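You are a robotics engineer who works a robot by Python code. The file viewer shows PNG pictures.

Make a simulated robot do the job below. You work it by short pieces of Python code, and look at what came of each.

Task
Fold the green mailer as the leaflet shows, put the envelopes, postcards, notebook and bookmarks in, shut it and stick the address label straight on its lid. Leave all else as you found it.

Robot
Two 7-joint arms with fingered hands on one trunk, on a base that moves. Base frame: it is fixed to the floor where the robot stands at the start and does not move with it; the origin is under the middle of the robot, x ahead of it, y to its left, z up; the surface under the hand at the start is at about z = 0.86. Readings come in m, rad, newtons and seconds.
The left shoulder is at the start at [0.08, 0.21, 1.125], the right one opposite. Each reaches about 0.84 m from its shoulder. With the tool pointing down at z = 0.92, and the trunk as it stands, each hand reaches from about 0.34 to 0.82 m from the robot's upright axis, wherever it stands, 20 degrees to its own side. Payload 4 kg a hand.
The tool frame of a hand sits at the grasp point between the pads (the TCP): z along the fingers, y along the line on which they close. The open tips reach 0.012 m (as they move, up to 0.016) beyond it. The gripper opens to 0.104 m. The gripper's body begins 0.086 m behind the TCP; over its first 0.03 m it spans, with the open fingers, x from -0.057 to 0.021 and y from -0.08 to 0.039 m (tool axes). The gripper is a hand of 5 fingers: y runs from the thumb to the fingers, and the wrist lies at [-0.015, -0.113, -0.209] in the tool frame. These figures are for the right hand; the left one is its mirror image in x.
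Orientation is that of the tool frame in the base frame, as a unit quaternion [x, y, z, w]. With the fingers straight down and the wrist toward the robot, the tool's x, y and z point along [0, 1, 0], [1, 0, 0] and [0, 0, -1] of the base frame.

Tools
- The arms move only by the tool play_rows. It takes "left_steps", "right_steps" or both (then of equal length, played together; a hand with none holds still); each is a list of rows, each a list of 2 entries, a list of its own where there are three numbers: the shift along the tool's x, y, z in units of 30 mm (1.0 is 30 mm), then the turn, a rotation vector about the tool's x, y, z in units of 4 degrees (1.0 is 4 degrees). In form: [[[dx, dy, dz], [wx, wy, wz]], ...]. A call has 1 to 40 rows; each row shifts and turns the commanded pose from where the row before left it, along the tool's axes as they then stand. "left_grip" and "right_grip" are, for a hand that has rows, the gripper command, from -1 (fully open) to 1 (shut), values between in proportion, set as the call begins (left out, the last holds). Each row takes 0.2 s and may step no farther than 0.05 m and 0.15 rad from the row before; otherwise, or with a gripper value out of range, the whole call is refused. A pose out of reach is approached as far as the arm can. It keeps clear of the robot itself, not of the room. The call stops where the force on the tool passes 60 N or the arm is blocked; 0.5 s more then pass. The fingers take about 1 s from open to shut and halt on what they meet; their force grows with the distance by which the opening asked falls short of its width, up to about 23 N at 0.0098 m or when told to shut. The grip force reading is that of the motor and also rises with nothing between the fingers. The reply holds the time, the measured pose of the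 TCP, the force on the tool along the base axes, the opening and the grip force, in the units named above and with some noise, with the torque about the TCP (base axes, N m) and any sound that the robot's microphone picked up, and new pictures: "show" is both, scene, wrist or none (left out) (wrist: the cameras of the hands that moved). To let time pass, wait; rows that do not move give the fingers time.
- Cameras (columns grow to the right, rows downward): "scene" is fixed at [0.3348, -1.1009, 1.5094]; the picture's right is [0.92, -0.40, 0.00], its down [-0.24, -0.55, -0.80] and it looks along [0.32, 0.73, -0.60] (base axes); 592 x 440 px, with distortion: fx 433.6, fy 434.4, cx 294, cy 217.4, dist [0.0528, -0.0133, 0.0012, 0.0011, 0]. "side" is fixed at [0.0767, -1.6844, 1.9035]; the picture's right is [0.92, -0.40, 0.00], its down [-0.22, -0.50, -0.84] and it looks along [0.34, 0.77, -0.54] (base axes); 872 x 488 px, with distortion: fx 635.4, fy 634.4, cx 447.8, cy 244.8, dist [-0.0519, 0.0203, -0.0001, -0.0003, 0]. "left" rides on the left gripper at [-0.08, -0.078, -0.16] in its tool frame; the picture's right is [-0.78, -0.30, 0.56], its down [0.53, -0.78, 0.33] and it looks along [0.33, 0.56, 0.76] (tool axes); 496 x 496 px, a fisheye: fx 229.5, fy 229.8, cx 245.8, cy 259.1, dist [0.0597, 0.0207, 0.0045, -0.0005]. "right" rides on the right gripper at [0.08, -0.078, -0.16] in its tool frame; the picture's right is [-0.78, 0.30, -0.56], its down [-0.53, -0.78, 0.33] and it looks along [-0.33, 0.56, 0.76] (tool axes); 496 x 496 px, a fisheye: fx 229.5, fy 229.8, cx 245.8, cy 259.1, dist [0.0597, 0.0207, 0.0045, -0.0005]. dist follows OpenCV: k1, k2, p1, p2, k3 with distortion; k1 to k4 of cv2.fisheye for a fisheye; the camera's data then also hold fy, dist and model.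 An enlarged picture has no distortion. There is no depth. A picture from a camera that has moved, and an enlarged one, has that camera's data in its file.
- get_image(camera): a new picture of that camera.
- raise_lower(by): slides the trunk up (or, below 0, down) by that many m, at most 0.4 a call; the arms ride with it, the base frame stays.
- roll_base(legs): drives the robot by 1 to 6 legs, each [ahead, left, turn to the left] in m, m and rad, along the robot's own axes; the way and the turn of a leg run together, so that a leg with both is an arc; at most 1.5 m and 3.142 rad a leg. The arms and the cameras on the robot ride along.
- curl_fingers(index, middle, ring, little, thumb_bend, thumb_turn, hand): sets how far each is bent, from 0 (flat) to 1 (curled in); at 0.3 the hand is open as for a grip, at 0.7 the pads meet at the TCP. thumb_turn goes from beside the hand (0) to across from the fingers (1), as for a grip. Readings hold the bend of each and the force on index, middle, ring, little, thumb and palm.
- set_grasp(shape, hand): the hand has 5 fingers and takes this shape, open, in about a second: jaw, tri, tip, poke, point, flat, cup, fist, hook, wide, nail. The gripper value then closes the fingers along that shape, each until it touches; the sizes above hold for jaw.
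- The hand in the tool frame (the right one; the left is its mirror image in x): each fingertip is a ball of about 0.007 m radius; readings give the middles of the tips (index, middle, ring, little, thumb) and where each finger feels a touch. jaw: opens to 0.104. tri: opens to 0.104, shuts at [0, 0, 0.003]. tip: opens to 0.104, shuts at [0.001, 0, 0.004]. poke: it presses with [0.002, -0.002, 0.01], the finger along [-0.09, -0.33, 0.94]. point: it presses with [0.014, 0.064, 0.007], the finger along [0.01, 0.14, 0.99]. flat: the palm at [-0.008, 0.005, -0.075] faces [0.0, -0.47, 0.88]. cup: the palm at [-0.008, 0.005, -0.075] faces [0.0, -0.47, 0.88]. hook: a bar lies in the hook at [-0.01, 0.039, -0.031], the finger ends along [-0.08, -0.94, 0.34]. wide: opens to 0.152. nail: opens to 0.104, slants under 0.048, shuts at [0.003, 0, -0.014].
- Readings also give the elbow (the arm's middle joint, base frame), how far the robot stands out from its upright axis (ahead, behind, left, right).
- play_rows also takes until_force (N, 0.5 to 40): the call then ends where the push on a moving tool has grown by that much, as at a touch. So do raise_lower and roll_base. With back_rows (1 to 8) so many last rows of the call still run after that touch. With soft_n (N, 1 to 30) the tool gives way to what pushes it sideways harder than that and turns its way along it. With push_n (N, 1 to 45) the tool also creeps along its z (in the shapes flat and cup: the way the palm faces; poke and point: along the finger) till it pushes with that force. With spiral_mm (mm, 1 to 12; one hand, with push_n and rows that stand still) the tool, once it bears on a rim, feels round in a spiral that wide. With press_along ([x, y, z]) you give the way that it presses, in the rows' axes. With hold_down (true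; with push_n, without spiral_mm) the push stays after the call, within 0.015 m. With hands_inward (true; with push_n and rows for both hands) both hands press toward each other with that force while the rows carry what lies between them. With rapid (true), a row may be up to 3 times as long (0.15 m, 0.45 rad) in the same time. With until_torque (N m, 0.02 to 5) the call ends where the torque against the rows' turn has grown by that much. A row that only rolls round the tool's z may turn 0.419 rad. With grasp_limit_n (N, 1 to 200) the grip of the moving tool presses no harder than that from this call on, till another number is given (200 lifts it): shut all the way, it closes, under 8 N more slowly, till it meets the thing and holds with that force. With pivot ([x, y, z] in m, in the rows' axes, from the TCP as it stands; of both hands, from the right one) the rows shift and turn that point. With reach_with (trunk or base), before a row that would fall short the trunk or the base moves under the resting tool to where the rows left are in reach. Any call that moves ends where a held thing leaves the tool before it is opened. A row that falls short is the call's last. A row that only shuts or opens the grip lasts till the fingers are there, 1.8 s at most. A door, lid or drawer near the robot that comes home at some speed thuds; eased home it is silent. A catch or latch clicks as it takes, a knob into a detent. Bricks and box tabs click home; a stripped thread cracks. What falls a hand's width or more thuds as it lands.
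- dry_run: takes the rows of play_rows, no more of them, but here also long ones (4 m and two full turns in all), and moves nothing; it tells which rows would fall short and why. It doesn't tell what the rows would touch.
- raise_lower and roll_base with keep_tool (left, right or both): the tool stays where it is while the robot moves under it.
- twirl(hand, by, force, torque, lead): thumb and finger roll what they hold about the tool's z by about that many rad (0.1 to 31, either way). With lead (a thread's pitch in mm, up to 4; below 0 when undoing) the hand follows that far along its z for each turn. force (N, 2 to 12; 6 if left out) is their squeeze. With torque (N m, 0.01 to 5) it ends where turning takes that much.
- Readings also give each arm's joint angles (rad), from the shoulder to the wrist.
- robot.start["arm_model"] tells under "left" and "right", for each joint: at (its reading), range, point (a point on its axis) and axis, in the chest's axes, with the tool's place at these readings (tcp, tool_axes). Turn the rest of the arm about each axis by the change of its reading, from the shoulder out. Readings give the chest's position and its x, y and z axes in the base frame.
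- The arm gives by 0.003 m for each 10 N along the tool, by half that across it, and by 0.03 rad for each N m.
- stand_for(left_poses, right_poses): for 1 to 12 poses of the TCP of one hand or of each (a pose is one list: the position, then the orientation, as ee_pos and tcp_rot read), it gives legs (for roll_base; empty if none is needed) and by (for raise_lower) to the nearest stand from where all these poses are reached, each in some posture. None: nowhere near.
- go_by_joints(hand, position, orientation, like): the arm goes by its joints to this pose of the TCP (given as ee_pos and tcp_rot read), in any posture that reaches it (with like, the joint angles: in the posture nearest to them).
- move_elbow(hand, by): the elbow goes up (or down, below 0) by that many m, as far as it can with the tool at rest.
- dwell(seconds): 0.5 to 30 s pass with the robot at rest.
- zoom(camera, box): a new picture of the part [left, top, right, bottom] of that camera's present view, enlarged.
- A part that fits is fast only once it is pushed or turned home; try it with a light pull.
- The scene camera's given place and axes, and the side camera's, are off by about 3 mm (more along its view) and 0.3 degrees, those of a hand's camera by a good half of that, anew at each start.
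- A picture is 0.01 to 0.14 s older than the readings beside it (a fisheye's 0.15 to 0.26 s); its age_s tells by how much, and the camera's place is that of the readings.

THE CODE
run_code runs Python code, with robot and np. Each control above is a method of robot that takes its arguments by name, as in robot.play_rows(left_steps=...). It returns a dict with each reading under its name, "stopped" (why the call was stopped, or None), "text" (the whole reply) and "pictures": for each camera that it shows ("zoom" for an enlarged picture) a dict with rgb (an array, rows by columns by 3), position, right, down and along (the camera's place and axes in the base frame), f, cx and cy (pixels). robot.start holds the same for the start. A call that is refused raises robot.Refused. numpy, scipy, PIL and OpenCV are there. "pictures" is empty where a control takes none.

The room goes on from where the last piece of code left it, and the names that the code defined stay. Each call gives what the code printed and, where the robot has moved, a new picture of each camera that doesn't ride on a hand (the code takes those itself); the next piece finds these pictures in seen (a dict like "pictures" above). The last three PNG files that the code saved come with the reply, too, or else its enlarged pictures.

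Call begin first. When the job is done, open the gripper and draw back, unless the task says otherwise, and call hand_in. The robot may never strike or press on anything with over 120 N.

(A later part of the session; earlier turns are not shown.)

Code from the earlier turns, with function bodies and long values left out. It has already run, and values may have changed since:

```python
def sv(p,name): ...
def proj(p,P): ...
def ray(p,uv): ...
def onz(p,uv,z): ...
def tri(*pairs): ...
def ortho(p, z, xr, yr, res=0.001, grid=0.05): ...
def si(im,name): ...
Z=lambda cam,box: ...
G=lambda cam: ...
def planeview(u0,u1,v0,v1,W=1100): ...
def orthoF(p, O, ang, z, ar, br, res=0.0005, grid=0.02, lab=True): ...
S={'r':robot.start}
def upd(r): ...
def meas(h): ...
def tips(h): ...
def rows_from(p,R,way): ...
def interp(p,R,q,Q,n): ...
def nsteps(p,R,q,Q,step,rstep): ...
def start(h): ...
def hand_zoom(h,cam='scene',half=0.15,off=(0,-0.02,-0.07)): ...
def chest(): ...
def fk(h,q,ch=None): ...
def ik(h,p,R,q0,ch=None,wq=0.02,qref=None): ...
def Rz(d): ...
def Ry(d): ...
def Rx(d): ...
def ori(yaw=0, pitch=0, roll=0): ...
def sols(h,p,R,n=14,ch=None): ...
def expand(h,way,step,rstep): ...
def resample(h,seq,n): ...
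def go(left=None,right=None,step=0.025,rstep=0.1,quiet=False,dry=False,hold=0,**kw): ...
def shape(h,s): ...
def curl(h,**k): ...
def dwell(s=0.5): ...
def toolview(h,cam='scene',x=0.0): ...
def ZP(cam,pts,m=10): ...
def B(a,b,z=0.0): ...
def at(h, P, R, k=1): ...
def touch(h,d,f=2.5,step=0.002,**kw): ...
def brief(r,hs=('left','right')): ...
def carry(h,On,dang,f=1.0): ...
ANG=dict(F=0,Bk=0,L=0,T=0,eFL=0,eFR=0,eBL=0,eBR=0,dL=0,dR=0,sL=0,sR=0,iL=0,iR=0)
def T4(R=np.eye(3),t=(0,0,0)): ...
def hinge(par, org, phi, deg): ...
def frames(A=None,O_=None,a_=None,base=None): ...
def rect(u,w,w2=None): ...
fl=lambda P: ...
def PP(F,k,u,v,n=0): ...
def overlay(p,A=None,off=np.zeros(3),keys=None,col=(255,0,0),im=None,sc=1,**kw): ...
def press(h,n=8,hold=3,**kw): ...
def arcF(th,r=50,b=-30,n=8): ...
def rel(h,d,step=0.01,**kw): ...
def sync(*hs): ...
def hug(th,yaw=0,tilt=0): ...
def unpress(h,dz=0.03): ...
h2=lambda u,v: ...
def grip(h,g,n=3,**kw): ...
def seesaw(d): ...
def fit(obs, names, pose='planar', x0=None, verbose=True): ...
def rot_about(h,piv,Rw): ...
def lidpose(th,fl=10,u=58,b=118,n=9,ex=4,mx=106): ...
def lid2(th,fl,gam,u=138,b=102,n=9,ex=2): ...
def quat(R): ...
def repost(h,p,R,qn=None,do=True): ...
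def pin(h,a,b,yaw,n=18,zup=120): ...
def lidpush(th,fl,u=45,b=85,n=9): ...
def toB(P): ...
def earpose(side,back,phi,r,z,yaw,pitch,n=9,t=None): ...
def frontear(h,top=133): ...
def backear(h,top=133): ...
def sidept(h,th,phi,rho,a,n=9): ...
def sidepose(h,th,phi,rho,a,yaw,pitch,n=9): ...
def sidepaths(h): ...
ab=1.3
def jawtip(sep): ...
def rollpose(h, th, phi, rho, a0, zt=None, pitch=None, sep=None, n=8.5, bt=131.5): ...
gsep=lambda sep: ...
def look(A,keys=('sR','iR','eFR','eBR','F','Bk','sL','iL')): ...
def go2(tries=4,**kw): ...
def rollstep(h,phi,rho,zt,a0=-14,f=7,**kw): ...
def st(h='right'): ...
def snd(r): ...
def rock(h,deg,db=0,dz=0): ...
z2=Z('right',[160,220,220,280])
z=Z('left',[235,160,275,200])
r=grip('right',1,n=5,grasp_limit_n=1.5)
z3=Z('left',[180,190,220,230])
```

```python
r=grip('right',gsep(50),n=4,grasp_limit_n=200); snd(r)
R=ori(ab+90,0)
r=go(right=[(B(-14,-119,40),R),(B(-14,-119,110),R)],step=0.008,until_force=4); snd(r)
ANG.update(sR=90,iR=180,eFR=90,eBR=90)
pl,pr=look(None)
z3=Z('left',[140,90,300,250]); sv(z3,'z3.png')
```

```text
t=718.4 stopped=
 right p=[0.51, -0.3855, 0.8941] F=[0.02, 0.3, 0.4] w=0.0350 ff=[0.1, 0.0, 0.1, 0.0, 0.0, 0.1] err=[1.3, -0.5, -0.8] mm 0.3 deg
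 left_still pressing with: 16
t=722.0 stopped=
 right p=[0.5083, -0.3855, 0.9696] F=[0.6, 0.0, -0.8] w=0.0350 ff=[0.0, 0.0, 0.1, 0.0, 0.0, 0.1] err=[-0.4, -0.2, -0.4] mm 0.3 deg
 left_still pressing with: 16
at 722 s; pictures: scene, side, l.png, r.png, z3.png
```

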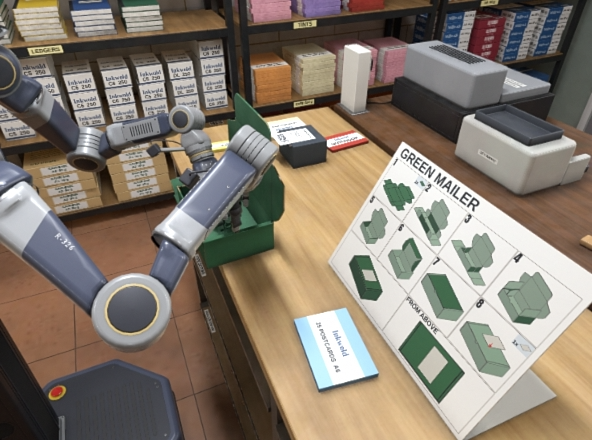

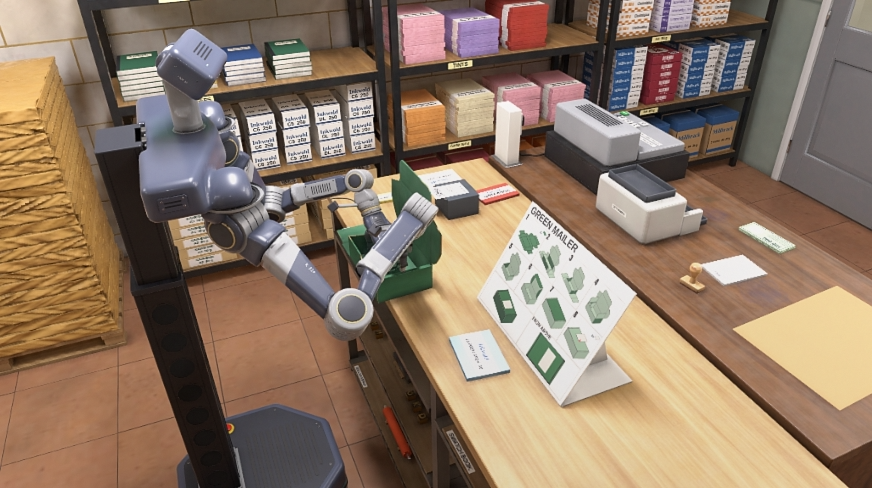

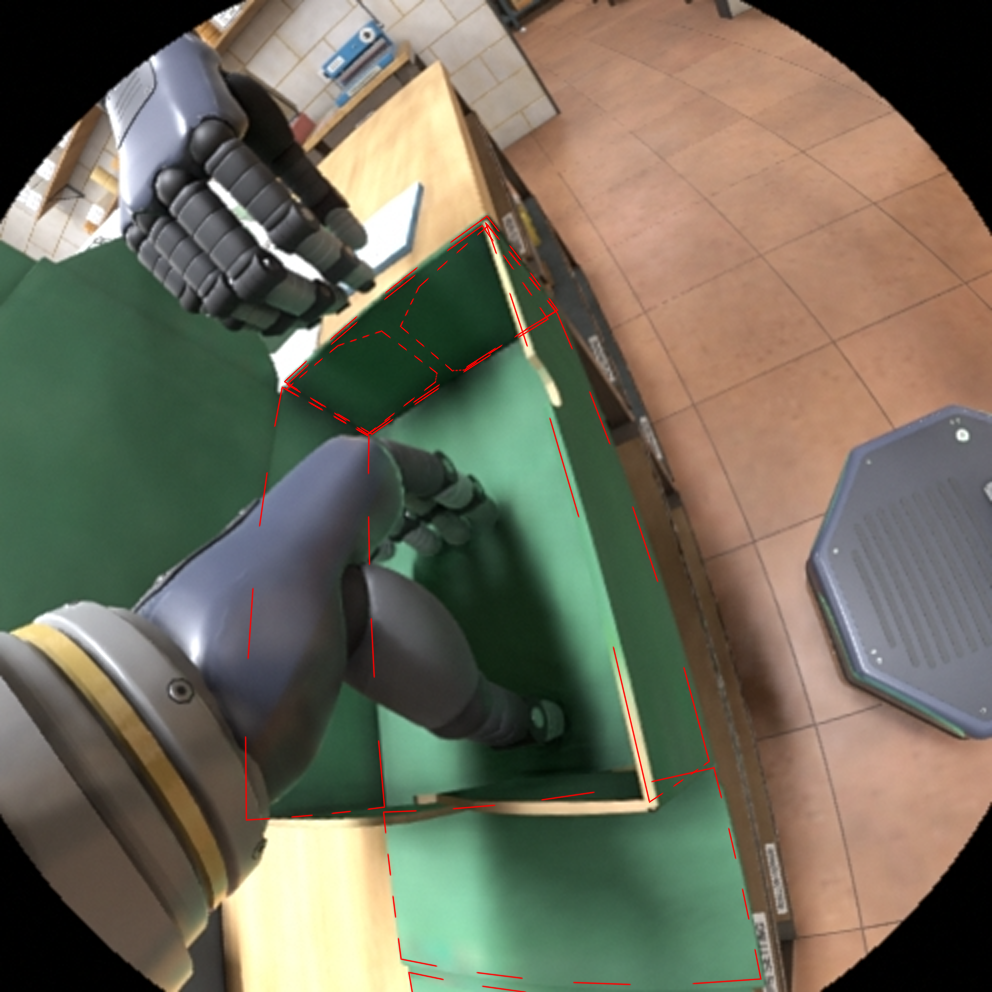

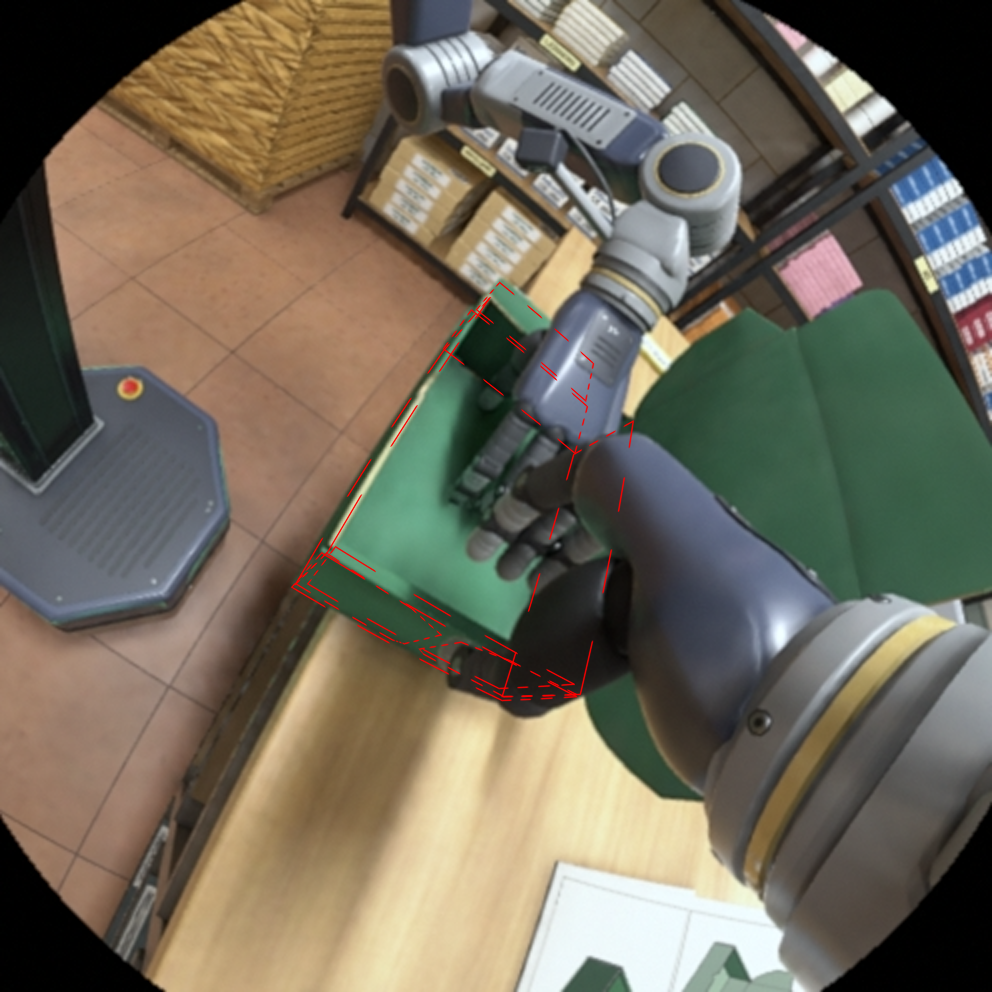

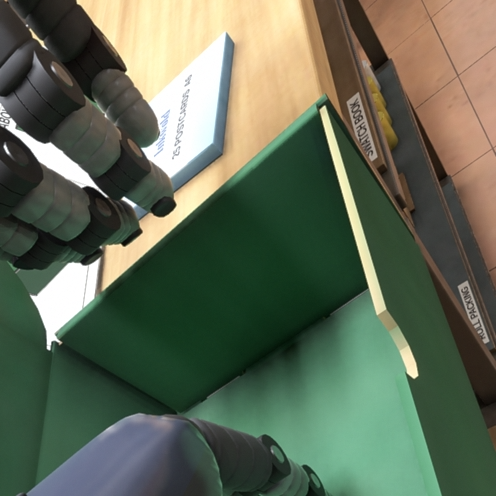

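```python
sync('left'); R=ori(ab-80,0.6)
go(left=[(B(-14,36,30),R),(B(-16,36,125),R)],step=0.01,until_force=5)
go(left=[(B(-60,200,140),ori(ab-60,5)),(B(-130,280,130),ori(ab-20,10))],step=0.025)
shape('left','flat'); dwell(0.5); tL=np.array(S['r']['left_fingertips'][1]); print(tL,S['r']['left_joint angles'],S['r']['left_elbow'])
grip('right',-0.6,n=3)
R=ori(ab+80,0.3)
go(right=[(B(-16,-36,115),R),(B(-14,-36,24),R)],step=0.01,until_force=4)
p,R=start('right'); r=go(right=(p+[0,0,-0.02],R),step=0.002,until_force=3,quiet=True)
press('right',18,hold=5,hold_down=True,press_along=(R.T@[0,0,-1]).tolist())
print(np.round([toB(t) for t in tips('right')],0))
pl,pr=look(None)
w0,w1=sidepaths('left'); go(left=w0+w1,dry=True)
```

```text
t=726.8 stopped=
 left p=[0.5058, -0.2287, 0.9784] F=[0.1, -0.4, 0.0] w=0.0829 ff=[0.0, 0.0, 0.1, 0.0, 0.0, 0.1] err=[2.6, 1.7, -6.6] mm 0.8 deg
t=730.2 stopped=
 left p=[0.3848, 0.0138, 0.98] F=[-0.4, 0.0, 0.2] w=0.0829 ff=[0.0, 0.1, 0.1, 0.1, 0.0, 0.0] err=[1.1, 2.8, -10.0] mm 1.0 deg
[ 0.0105  0.1043 -0.0195] [1.449, 0.033, -0.618, 2.375, 0.808, -1.878, -0.682] [0.1183, -0.0581, 0.9306]
t=733.6 stopped=
 right p=[0.5097, -0.3851, 0.9697] F=[-0.01, -0.04, -0.25] w=0.0816 ff=[0.0, 0.0, 0.0, 0.0, 0.0, 0.0] err=[1.0, 0.2, -0.3] mm 0.4 deg
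t=741.0 stopped=
 right p=[0.5075, -0.3024, 0.8834] F=[-0.7, -0.2, -0.6] w=0.0816 ff=[0.1, 0.1, 0.0, 0.0, 0.0, 0.0] err=[0.7, -0.1, -0.6] mm 0.4 deg
t=742.9 stopped=stopped in row 7 (right hand): the force on the tool changed by as much as 
 right p=[0.5074, -0.3014, 0.8749] F=[0.3, 0.4, 1.2] w=0.0817 ff=[0.1, 0.7, 0.1, 0.0, 0.0, 0.0] touch=[None, [-0.0082, 0.0502, 0.0108], None, None, None]
 stopped in row 7 (right hand): the force on the tool changed by as much as was asked; the commanded pose now lies on the row's line, as far along as the tool got
t=744.1 stopped=
 right p=[0.5083, -0.3014, 0.8748] F=[0.35, 0.36, 13.85] w=0.0826 ff=[0.1, 12.6, 0.0, 0.1, 6.9, 0.0] touch=[None, [-0.0078, 0.0488, 0.0119], None, None, [0.0035, -0.0563, 0.0103]]
 right_still pressing with: 18
[[-11.  14.  11.]
 [  5.  11.  11.]
 [ 23.   8.  16.]
 [ 38.   3.  30.]
 [-21. -85.  12.]]
every row is in reach
left fingertips at the last pose, as now bent (base frame): [[0.487, -0.126, 0.973], [0.511, -0.134, 0.968], [0.532, -0.125, 0.972], [0.552, -0.1, 0.981], [0.456, -0.085, 0.992]]
at 744 s; pictures: scene, side, l.png, r.png
```

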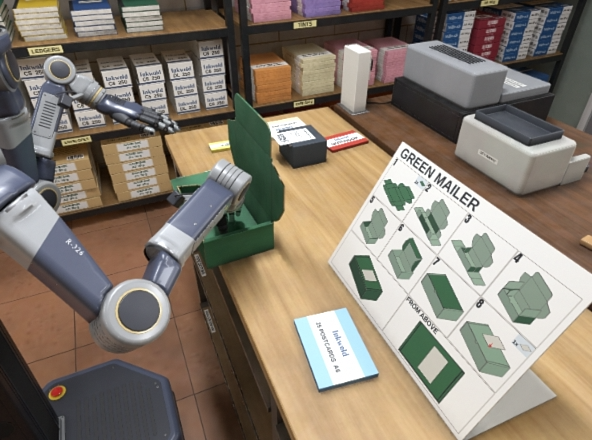

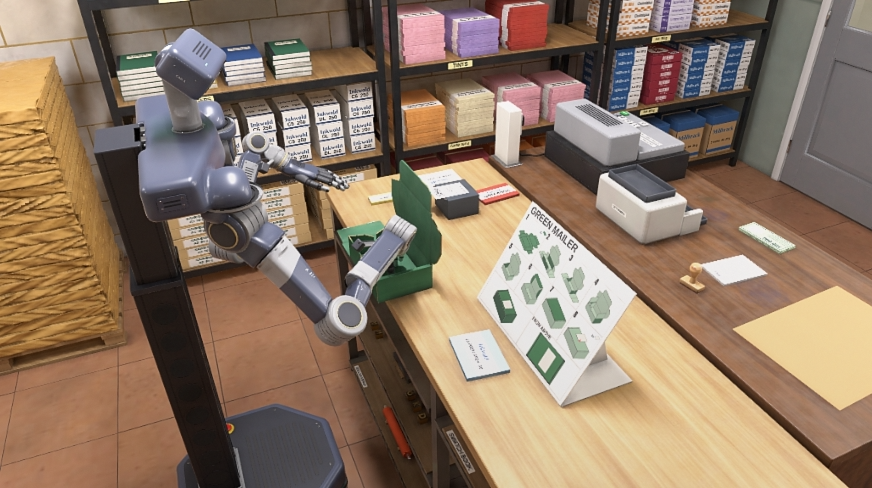

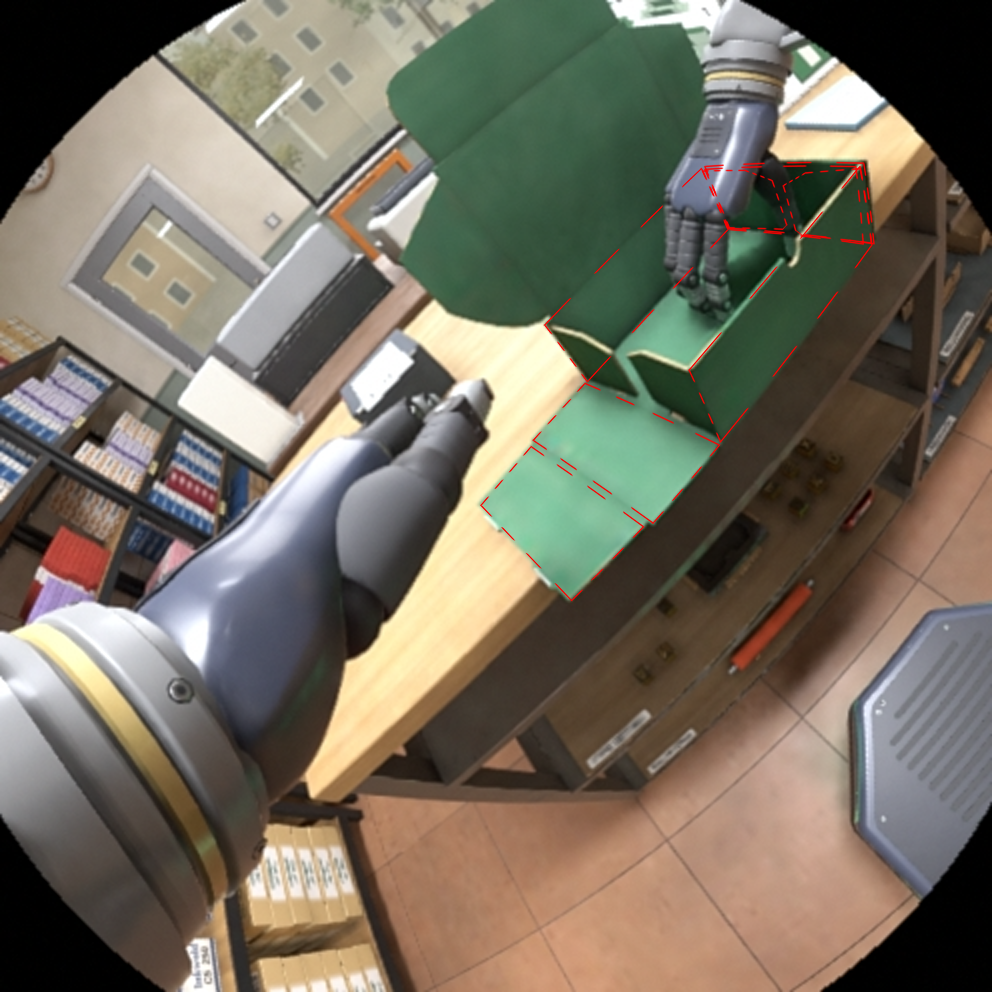

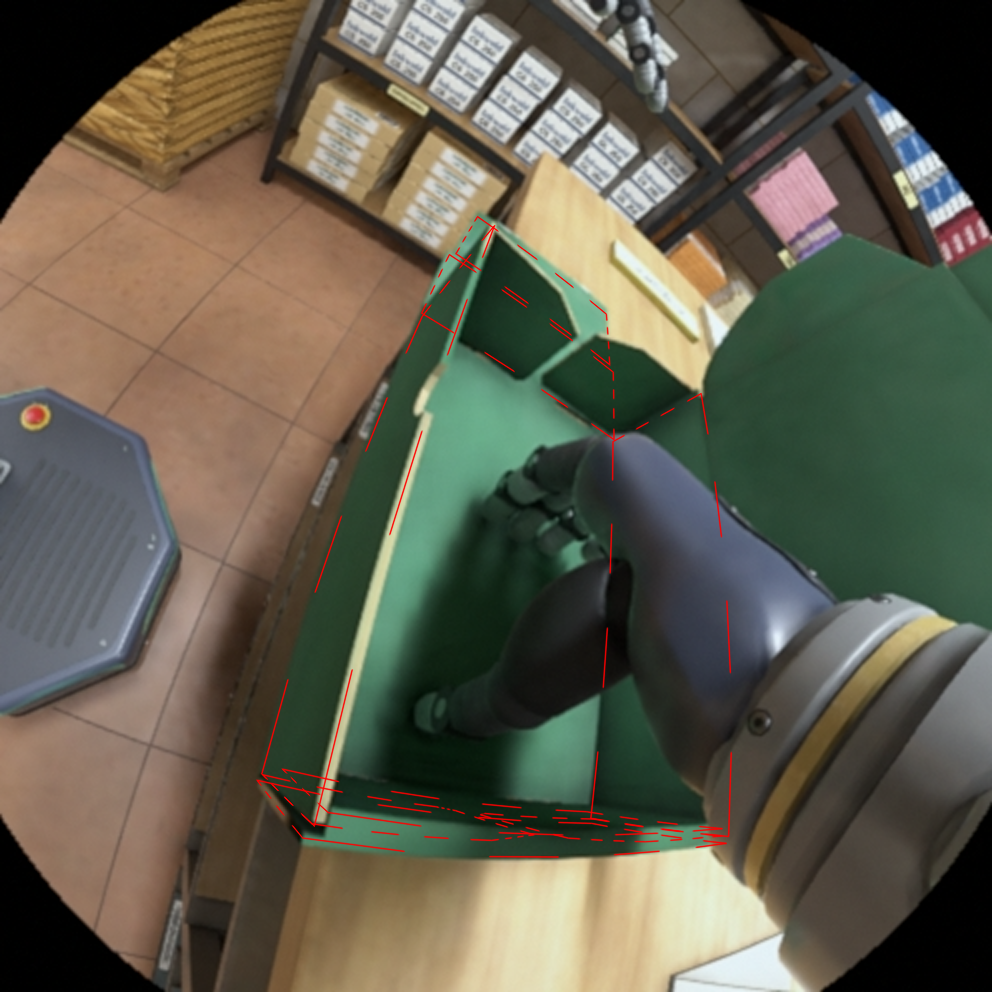

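```python
sync('left')
go(left=w0[:1],step=0.015,quiet=True); sync('left')
r=go(left=w0,step=0.012,until_force=5)
print(np.round([toB(t) for t in tips('left')],0),S['r']['left_joint angles'],S['r']['left_elbow'])
if not r['stopped']:
    r=go(left=w1[:4],step=0.006,rstep=0.06,until_force=5,hold=2)
KL=('sL','iL','eFL','eBL','F','Bk','dL')
pl,pr=look({'sL':42,'iL':2},KL)
```

```text
t=751.6 stopped=
 left p=[0.3544, -0.0151, 0.7948] F=[-0.3, 0.6, 0.7] w=0.0000 ff=[0.0, 0.1, 0.0, 0.1, 0.0, 0.0] err=[0.0, 1.5, 1.1] mm 0.3 deg
 right_still pressing with: 18
[[ -78.  213.  -23.]
 [ -63.  230.  -28.]
 [ -62.  254.  -24.]
 [ -78.  283.  -16.]
 [-129.  199.   -8.]] [1.485, -0.595, -0.326, 2.026, 0.646, -1.452, -1.62] [0.1075, -0.2324, 0.9961]
t=758.1 stopped=
 left p=[0.4023, 0.0145, 0.8896] F=[-0.23, 0.77, -0.73] w=0.0960 ff=[1.0, 0.1, 0.0, 0.0, 0.1, 0.0] err=[-1.5, 1.6, 0.0] mm 0.5 deg touch=[[-0.0155, 0.1019, -0.0345], None, None, None, None]
 right_still pressing with: 18
at 758 s; pictures: scene, side, l.png, r.png
```

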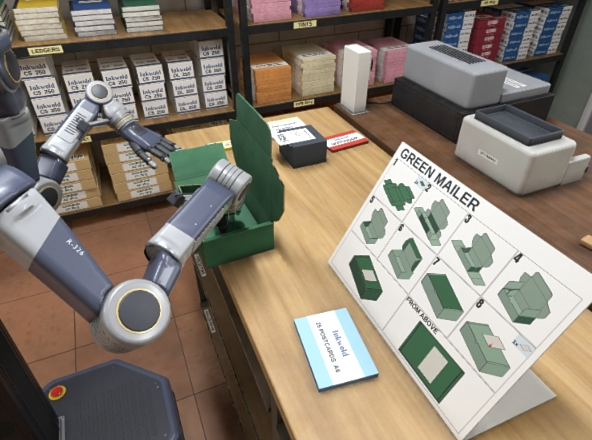

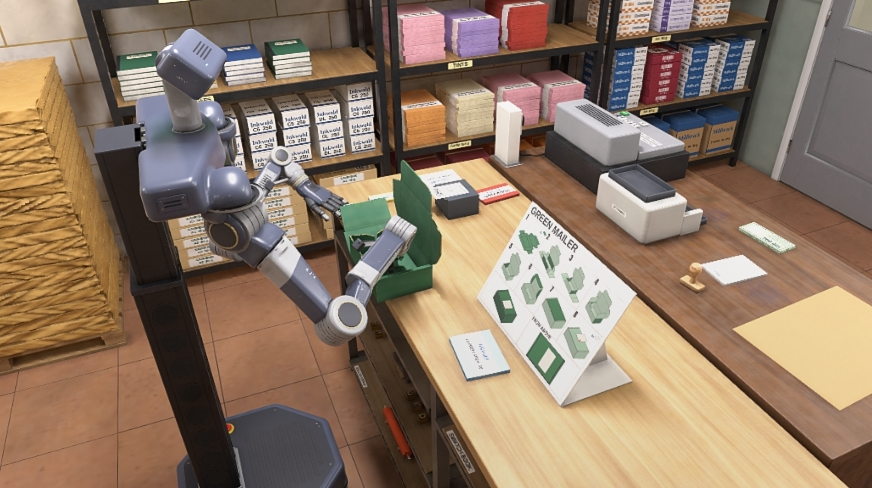

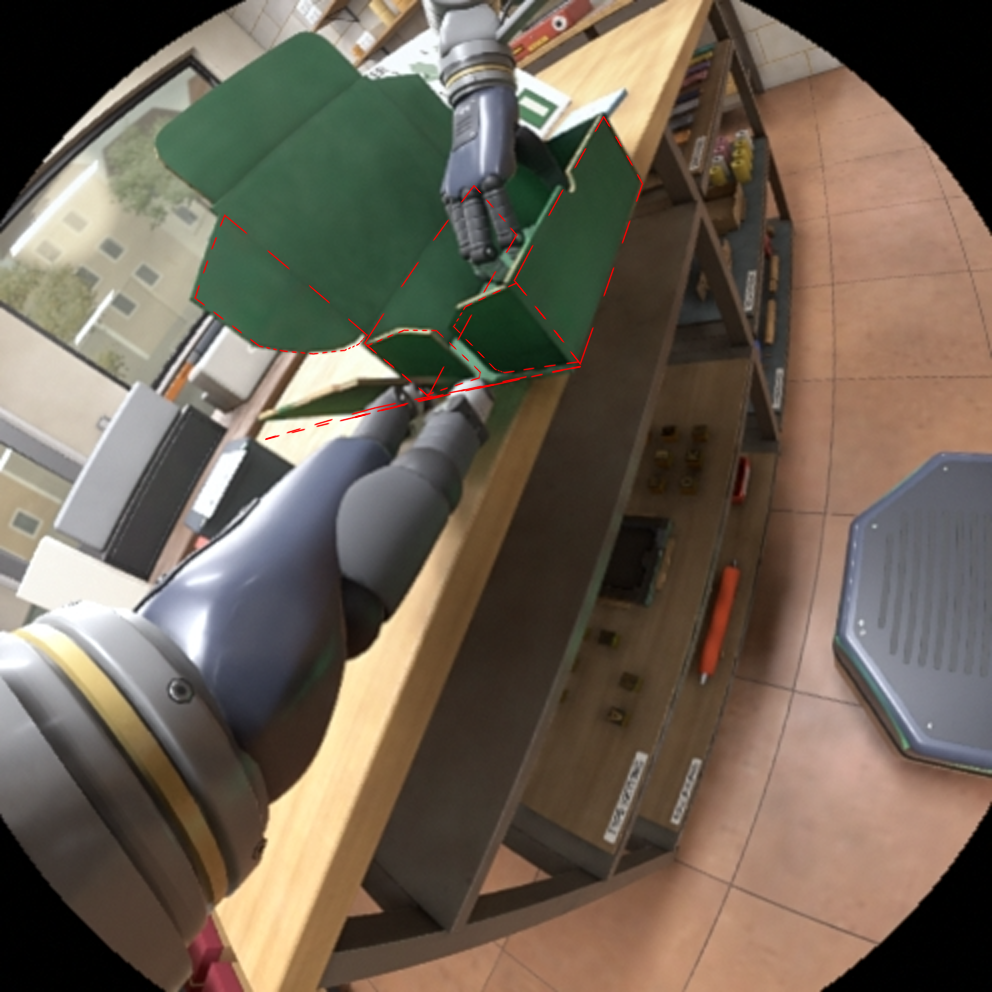

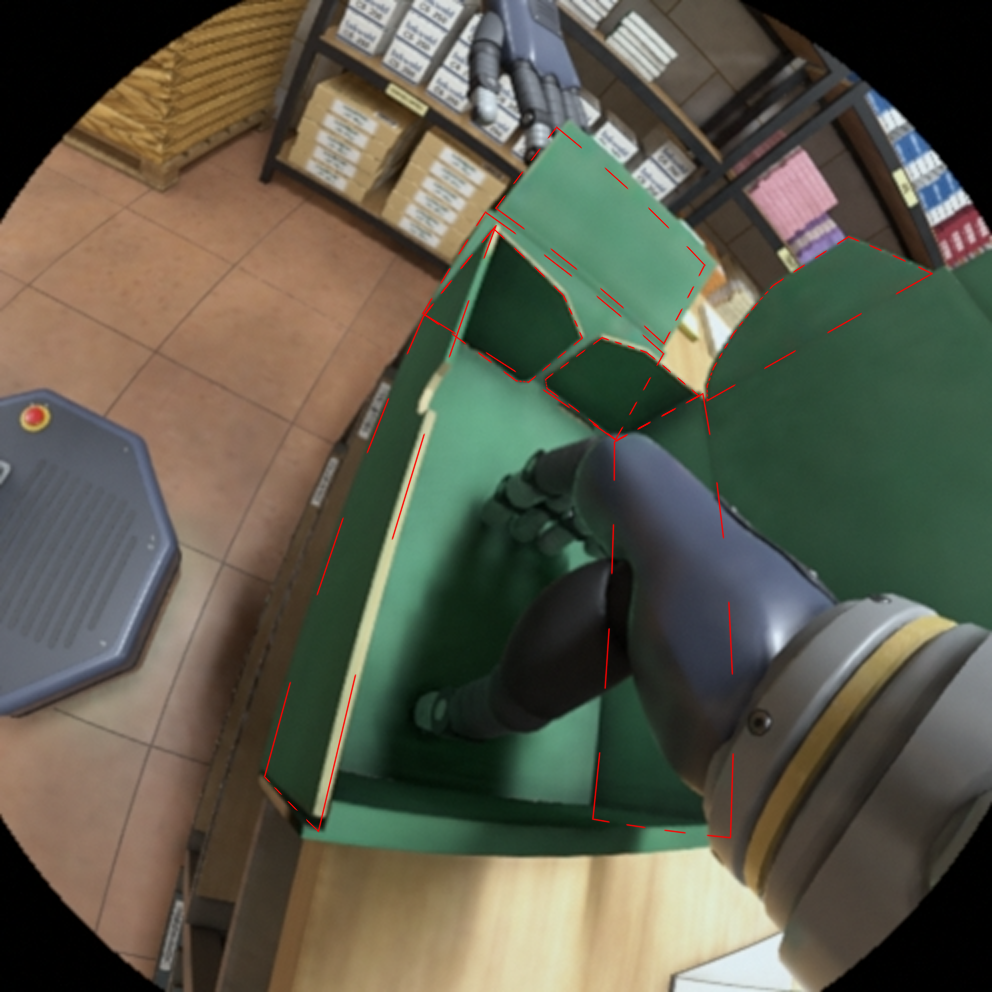

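```python
r=go(left=w1[4:6],step=0.008,rstep=0.06,until_force=5)
if not r['stopped']:
    w=[w1[6]]+[sidepose('left',89,ph,35,-8,88,pt) for ph,pt in ((15,5),(30,3),(45,0))]
    r=go(left=w,step=0.005,rstep=0.05,until_force=7,hold=2)
if not r['stopped']:
    w=[sidepose('left',90,ph,35,-8,88,pt) for ph,pt in ((60,-3),(75,-6),(90,-10))]
    r=go(left=w,step=0.004,rstep=0.05,until_force=6,hold=2)
pl,pr=look({'sL':90,'iL':82},KL)
print(S['r']['left_joint angles'])
```

```text
t=762.8 stopped=
 left p=[0.4868, 0.0034, 0.9387] F=[-0.5, 0.6, -0.8] w=0.0960 ff=[0.0, 1.1, 0.0, 0.1, 0.0, 0.1] err=[0.2, 1.8, 0.6] mm 0.3 deg touch=[None, [0.0069, 0.115, -0.0193], None, None, None]
 right_still pressing with: 18
t=766.1 stopped=
 left p=[0.4936, -0.058, 0.9531] F=[-0.26, 1.99, 1.57] w=0.0960 ff=[0.1, 2.6, 0.0, 0.0, 0.0, 0.0] err=[0.4, 1.9, 1.1] mm 0.3 deg touch=[None, [0.0062, 0.114, -0.0181], None, None, None]
 right_still pressing with: 18
t=768.5 stopped=
 left p=[0.4938, -0.0774, 0.9479] F=[-0.02, 1.75, 2.01] w=0.0960 ff=[0.1, 2.2, 0.0, 0.0, 0.0, 0.1] err=[0.3, 1.2, 1.2] mm 0.6 deg touch=[None, [0.0108, 0.1101, -0.0163], None, None, None]
 right_still pressing with: 18
[0.827, 0.869, -1.033, 1.644, 1.243, -1.765, -0.934]
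at 768 s; pictures: scene, side, l.png, r.png
```

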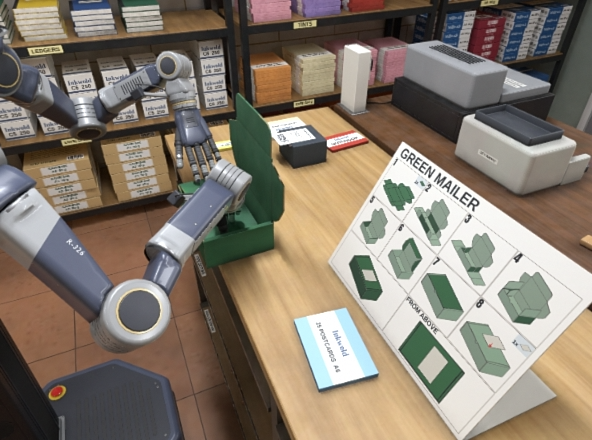

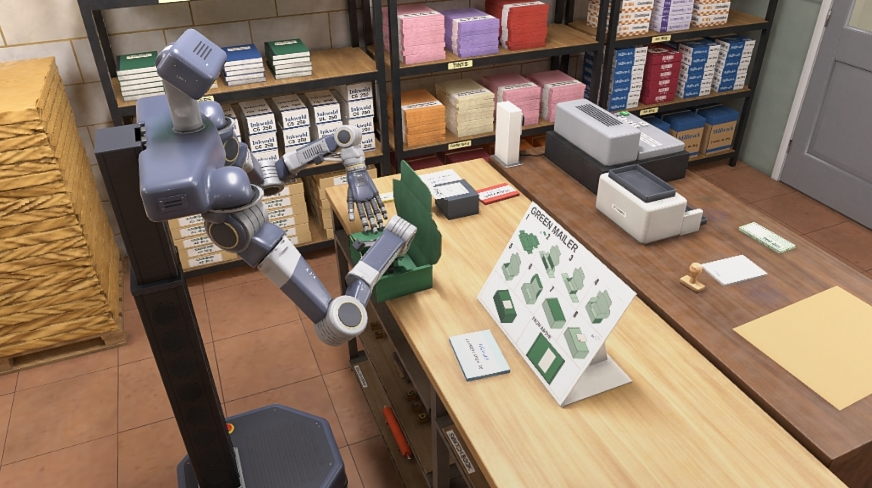

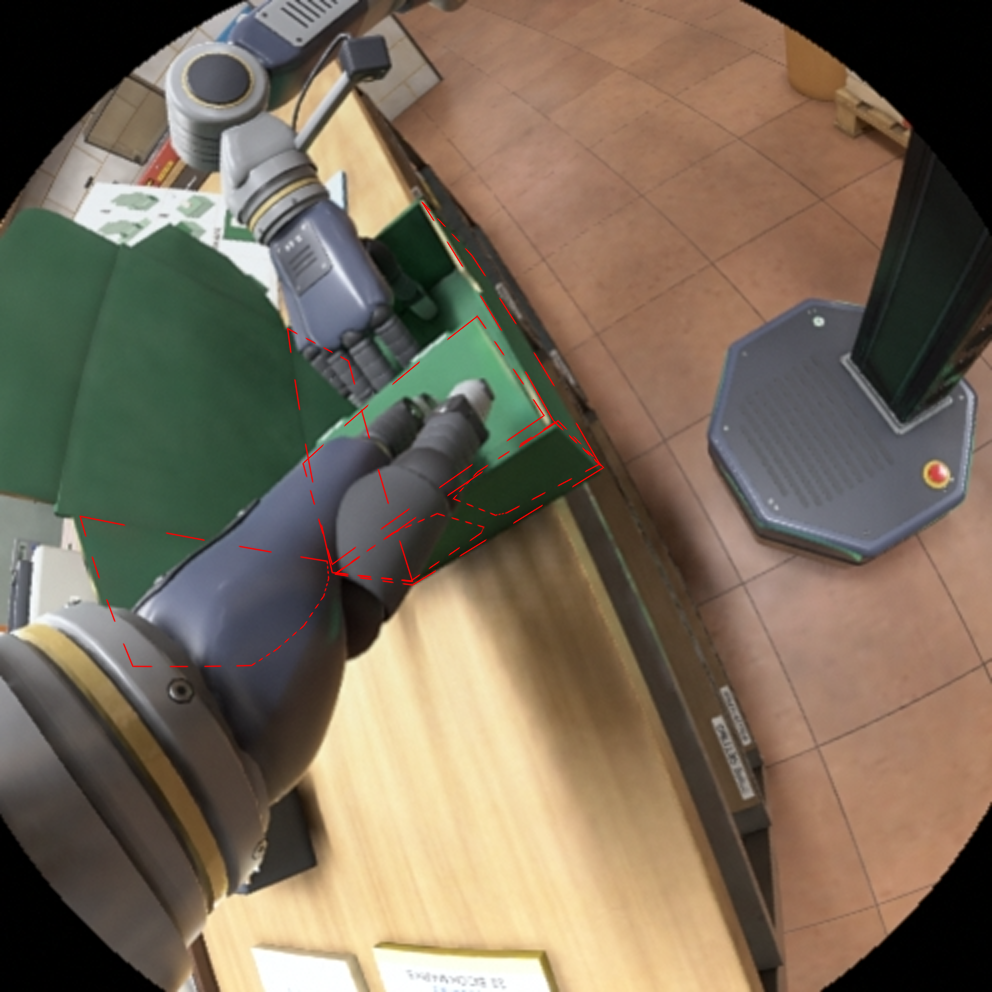

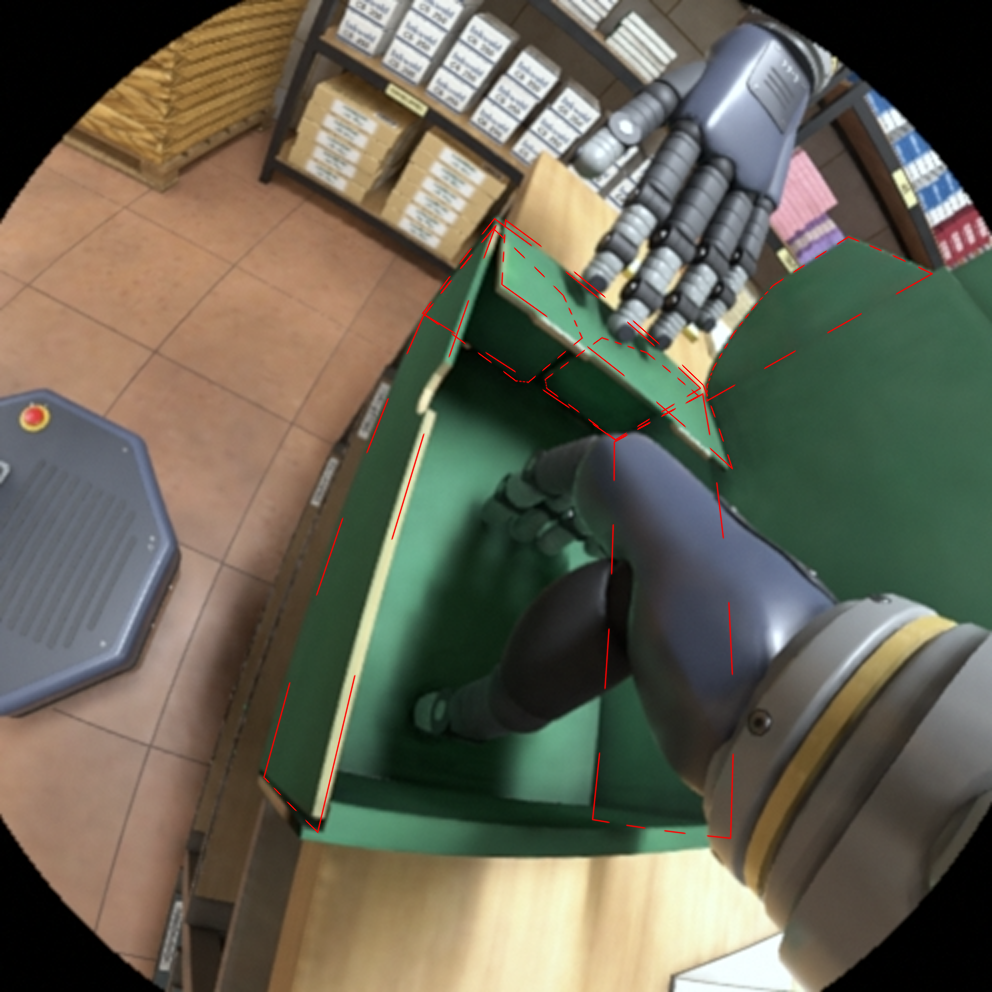

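```python
dwell(2); h='left'
w=[sidepose(h,th,ph,35,-8,88,pt) for th,ph,pt in ((88,75,-6),(75,62,-3),(60,52,0),(48,40,0))]
r=go(left=w,step=0.006,rstep=0.05,hold=1,quiet=True)
p,R=start(h); r=go(left=(p+[0,0.04,0.07],R),step=0.015,quiet=True)
shape(h,'jaw'); grip(h,gsep(71),n=5); print(S['r']['left_fingertips'])
pl,pr=look({'sL':70,'iL':50},KL); import shutil; shutil.copy('r.png','r0.png')
wa=[rollpose(h,70,50,42,-14,pitch=42,sep=71,n=45)[0],rollpose(h,70,50,42,-14,pitch=42,sep=71,n=16)[0]]
wb=[rollpose(h,*a,-14,pitch=pt,sep=71)[0] for a,pt in (((80,50,43),43),((90,52,44),44),((90,70,45),39),((90,90,45),33.5))]
go(left=wa,step=0.015,quiet=True,until_force=5)
r=go(left=wb,step=0.004,rstep=0.05,until_force=7,hold=2)
pl,pr=look({'sL':90,'iL':90},KL)
print(np.round([toB(t) for t in tips(h)],0))
```

```text
t=779.1 stopped=
 left p=[0.492, 0.0607, 1.0082] F=[-0.06, 0.11, 0.2] w=0.0559 ff=[0.0, 0.1, 0.1, 0.1, 0.0, 0.0] err=[0.6, 0.3, 1.9] mm 0.4 deg
 right_still pressing with: 18
[[-0.0058, 0.0358, 0.0037], [0.011, 0.0346, 0.0035], [0.0275, 0.0376, -0.0002], [0.0436, 0.0382, -0.0119], [0.0, -0.0349, 0.0036]]
t=791.0 stopped=
 left p=[0.5033, -0.1602, 0.9321] F=[0.59, 1.23, 1.7] w=0.0564 ff=[0.0, 1.8, 0.1, 0.1, 0.1, 0.1] err=[-0.3, 2.1, 1.1] mm 0.3 deg touch=[None, [0.0114, 0.036, 0.0122], None, None, None]
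 right_still pressing with: 18
[[-20.  74.  89.]
 [ -3.  74.  89.]
 [ 13.  75.  93.]
 [ 29.  81. 103.]
 [-14. 133.  50.]]
at 791 s; pictures: scene, side, r0.png, l.png, r.png
```

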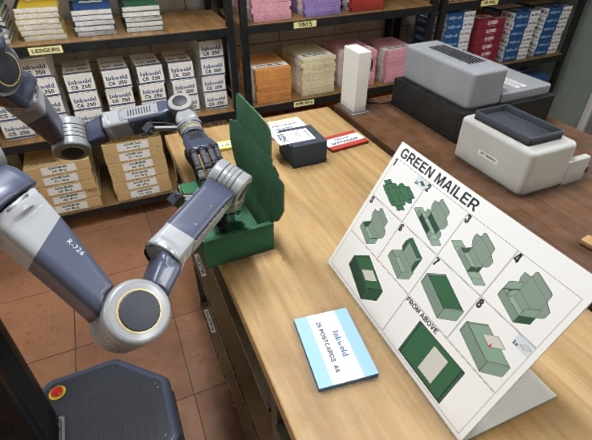

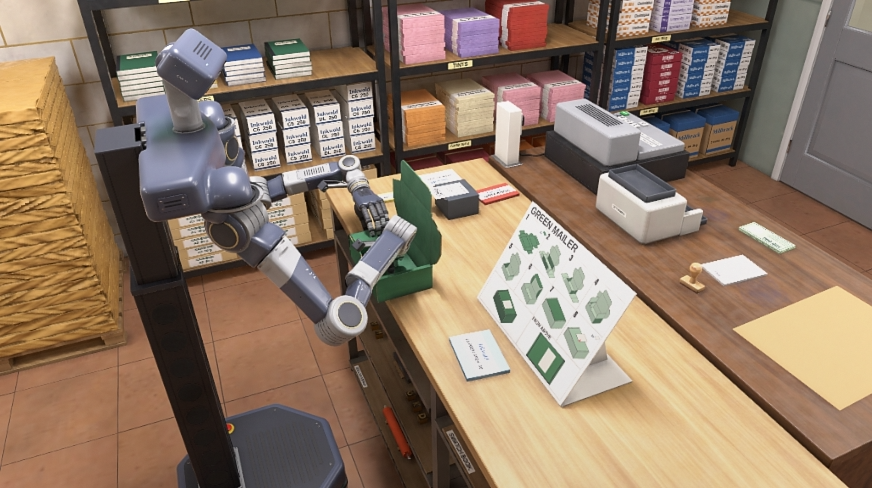

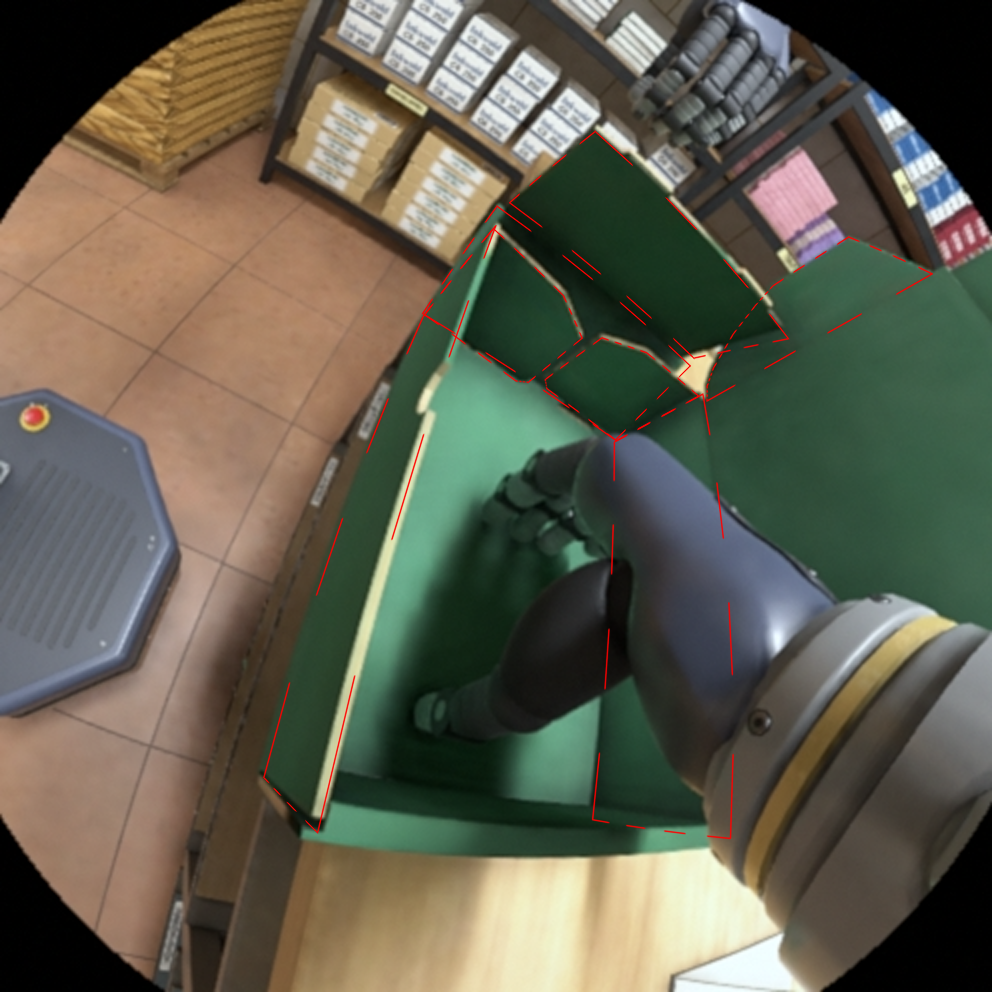

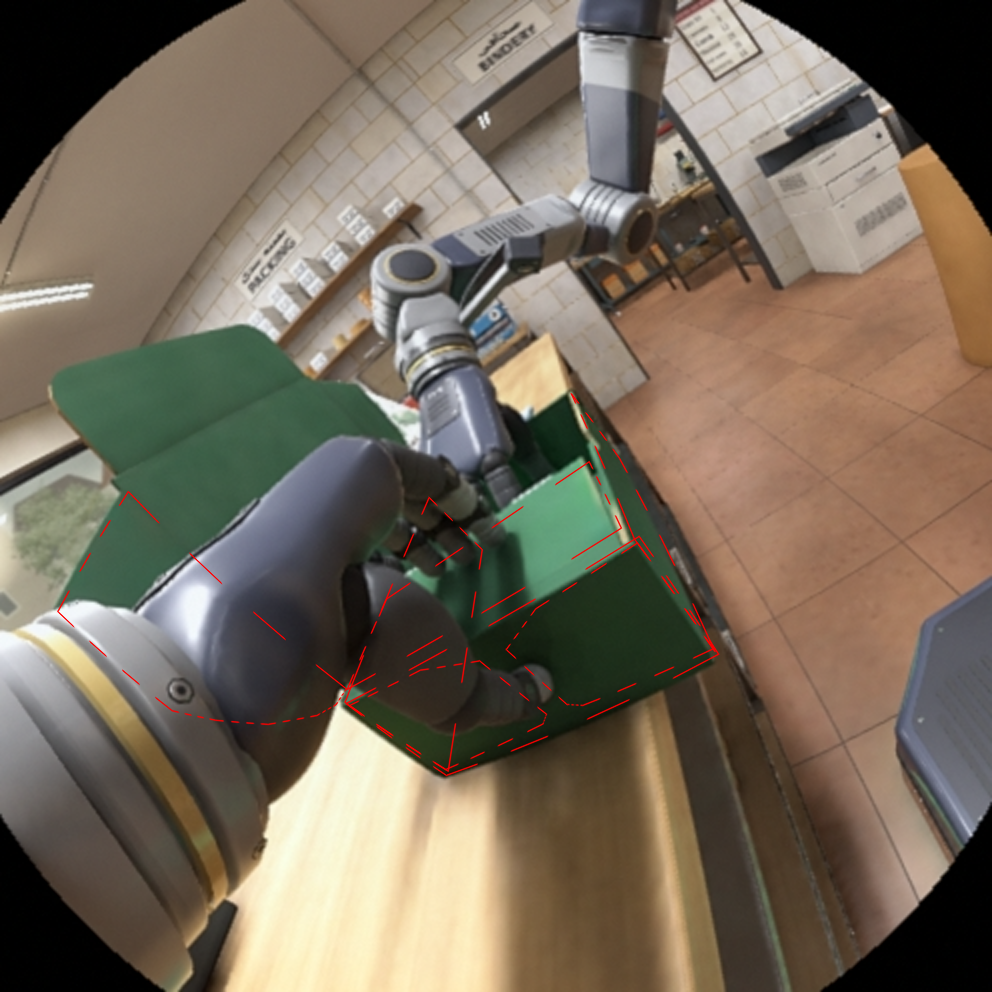

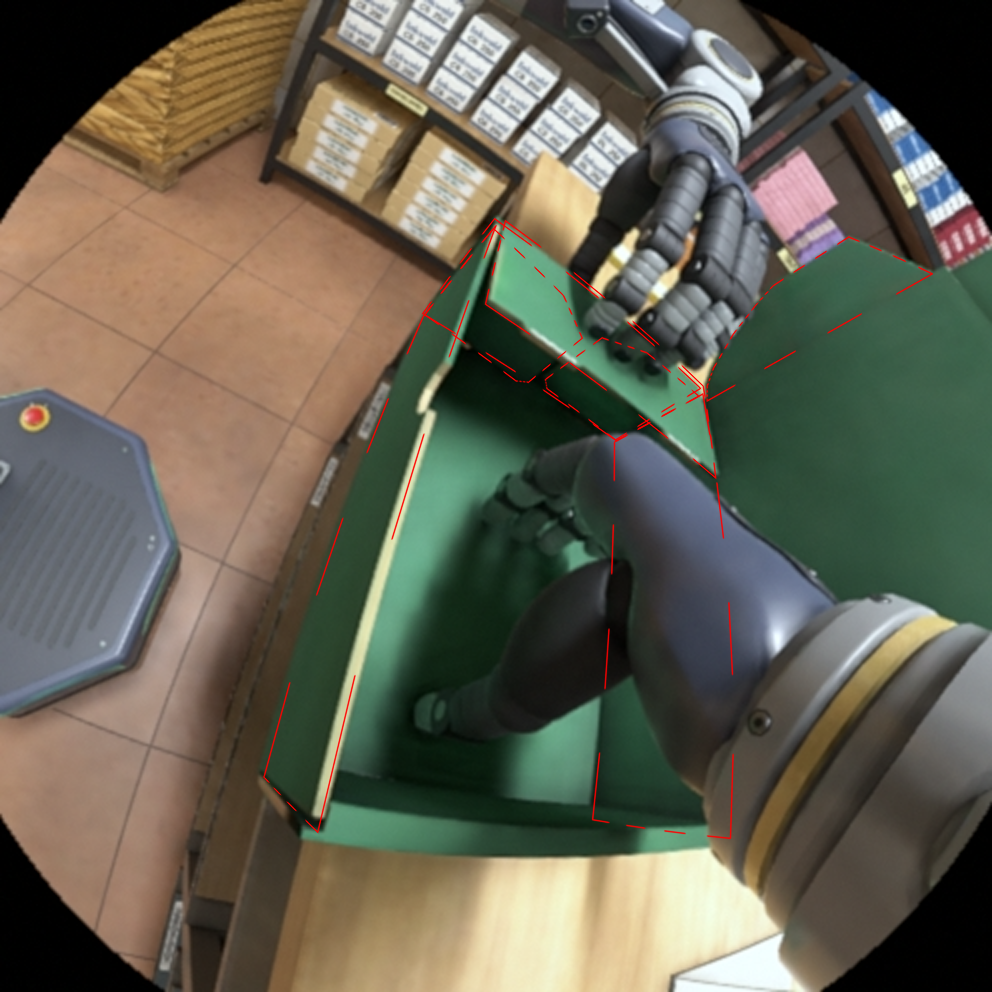

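```python
for a in ((105,45,46),(120,45,43),(135,45,40),(147,45,37),(160,46,35)):
    r=rollstep('left',*a)
    if r['stopped']: break
pl,pr=look({'sL':90,'iL':160},KL)
z=ZP('right',[B(-80,125,75),B(80,125,75),B(-80,60,0),B(80,60,0)],m=10); sv(z,'z.png')
```

```text
t=792.7 stopped=
 left p=[0.5044, -0.1606, 0.9234] F=[0.46, -0.26, 2.02] w=0.0538 ff=[0.0, 1.8, 0.0, 0.0, 0.0, 0.0] err=[0.7, 2.8, -0.6] mm 0.2 deg touch=[None, [0.0136, 0.0315, 0.0105], None, None, None]
 right_still pressing with: 18
 heard: click, click
phi 105 sep 66.9 [[-2.0, 75.0, 75.0], [-13.0, 137.0, 46.0]]
t=794.4 stopped=
 left p=[0.5041, -0.1613, 0.9176] F=[0.52, 0.52, 2.43] w=0.0436 ff=[1.0, 0.4, 0.7, 0.1, 0.1, 0.1] err=[0.4, 1.5, 1.1] mm 0.2 deg touch=[[-0.0064, 0.0245, 0.0083], [0.0145, 0.0273, 0.01], [0.0298, 0.0237, 0.0066], None, None]
 right_still pressing with: 18
phi 120 sep 61.5 [[-3.0, 76.0, 63.0], [-15.0, 132.0, 46.0]]
t=795.1 stopped=stopped in row 2 (left hand): the held thing left the tool; the commanded p
 left p=[0.5035, -0.1609, 0.9167] F=[0.1, 0.7, 0.8] w=0.0403 ff=[1.2, 1.0, 0.2, 0.0, 2.8, 0.0] touch=[[-0.0056, 0.0229, 0.0085], [0.0141, 0.0254, 0.0105], None, None, [-0.0001, -0.0213, 0.0057]]
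 right_still pressing with: 18
 stopped in row 2 (left hand): the held thing left the tool; the commanded pose is now the measured one
t=796.6 stopped=
 left p=[0.5042, -0.1604, 0.9106] F=[0.02, 0.29, 3.83] w=0.0381 ff=[0.6, 1.0, 1.1, 0.0, 0.4, 0.0] err=[0.6, 0.3, 1.2] mm 0.5 deg touch=[[-0.0054, 0.0227, 0.0076], [0.013, 0.0242, 0.0106], [0.0286, 0.0188, 0.0054], None, [-0.0008, -0.021, 0.0051]]
 right_still pressing with: 18
phi 135 sep 54.5 [[-3.0, 78.0, 53.0], [-13.0, 133.0, 42.0]]
t=798.1 stopped=
 left p=[0.5047, -0.1576, 0.9068] F=[-0.33, 1.12, 4.01] w=0.0326 ff=[1.4, 0.6, 1.1, 0.1, 2.3, 0.1] err=[1.2, 0.4, 2.8] mm 0.4 deg touch=[[-0.006, 0.0175, 0.0075], [0.0111, 0.0187, 0.0067], [0.0283, 0.0166, 0.0029], None, [-0.0003, -0.0168, 0.0031]]
 right_still pressing with: 18
phi 147 sep 47.8 [[-2.0, 84.0, 46.0], [-13.0, 132.0, 41.0]]
t=799.8 stopped=
 left p=[0.5045, -0.1534, 0.9017] F=[-0.52, 1.84, 3.14] w=0.0265 ff=[1.2, 0.2, 1.1, 0.0, 2.2, 0.0] err=[1.0, 1.3, 2.6] mm 0.3 deg touch=[[-0.006, 0.0131, 0.0053], None, [0.0279, 0.0119, 0.0026], None, [-0.0002, -0.0135, 0.0029]]
 right_still pressing with: 18
phi 160 sep 39.6 [[-2.0, 94.0, 39.0], [-12.0, 132.0, 40.0]]
at 800 s; pictures: scene, side, l.png, r.png, z.png
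```

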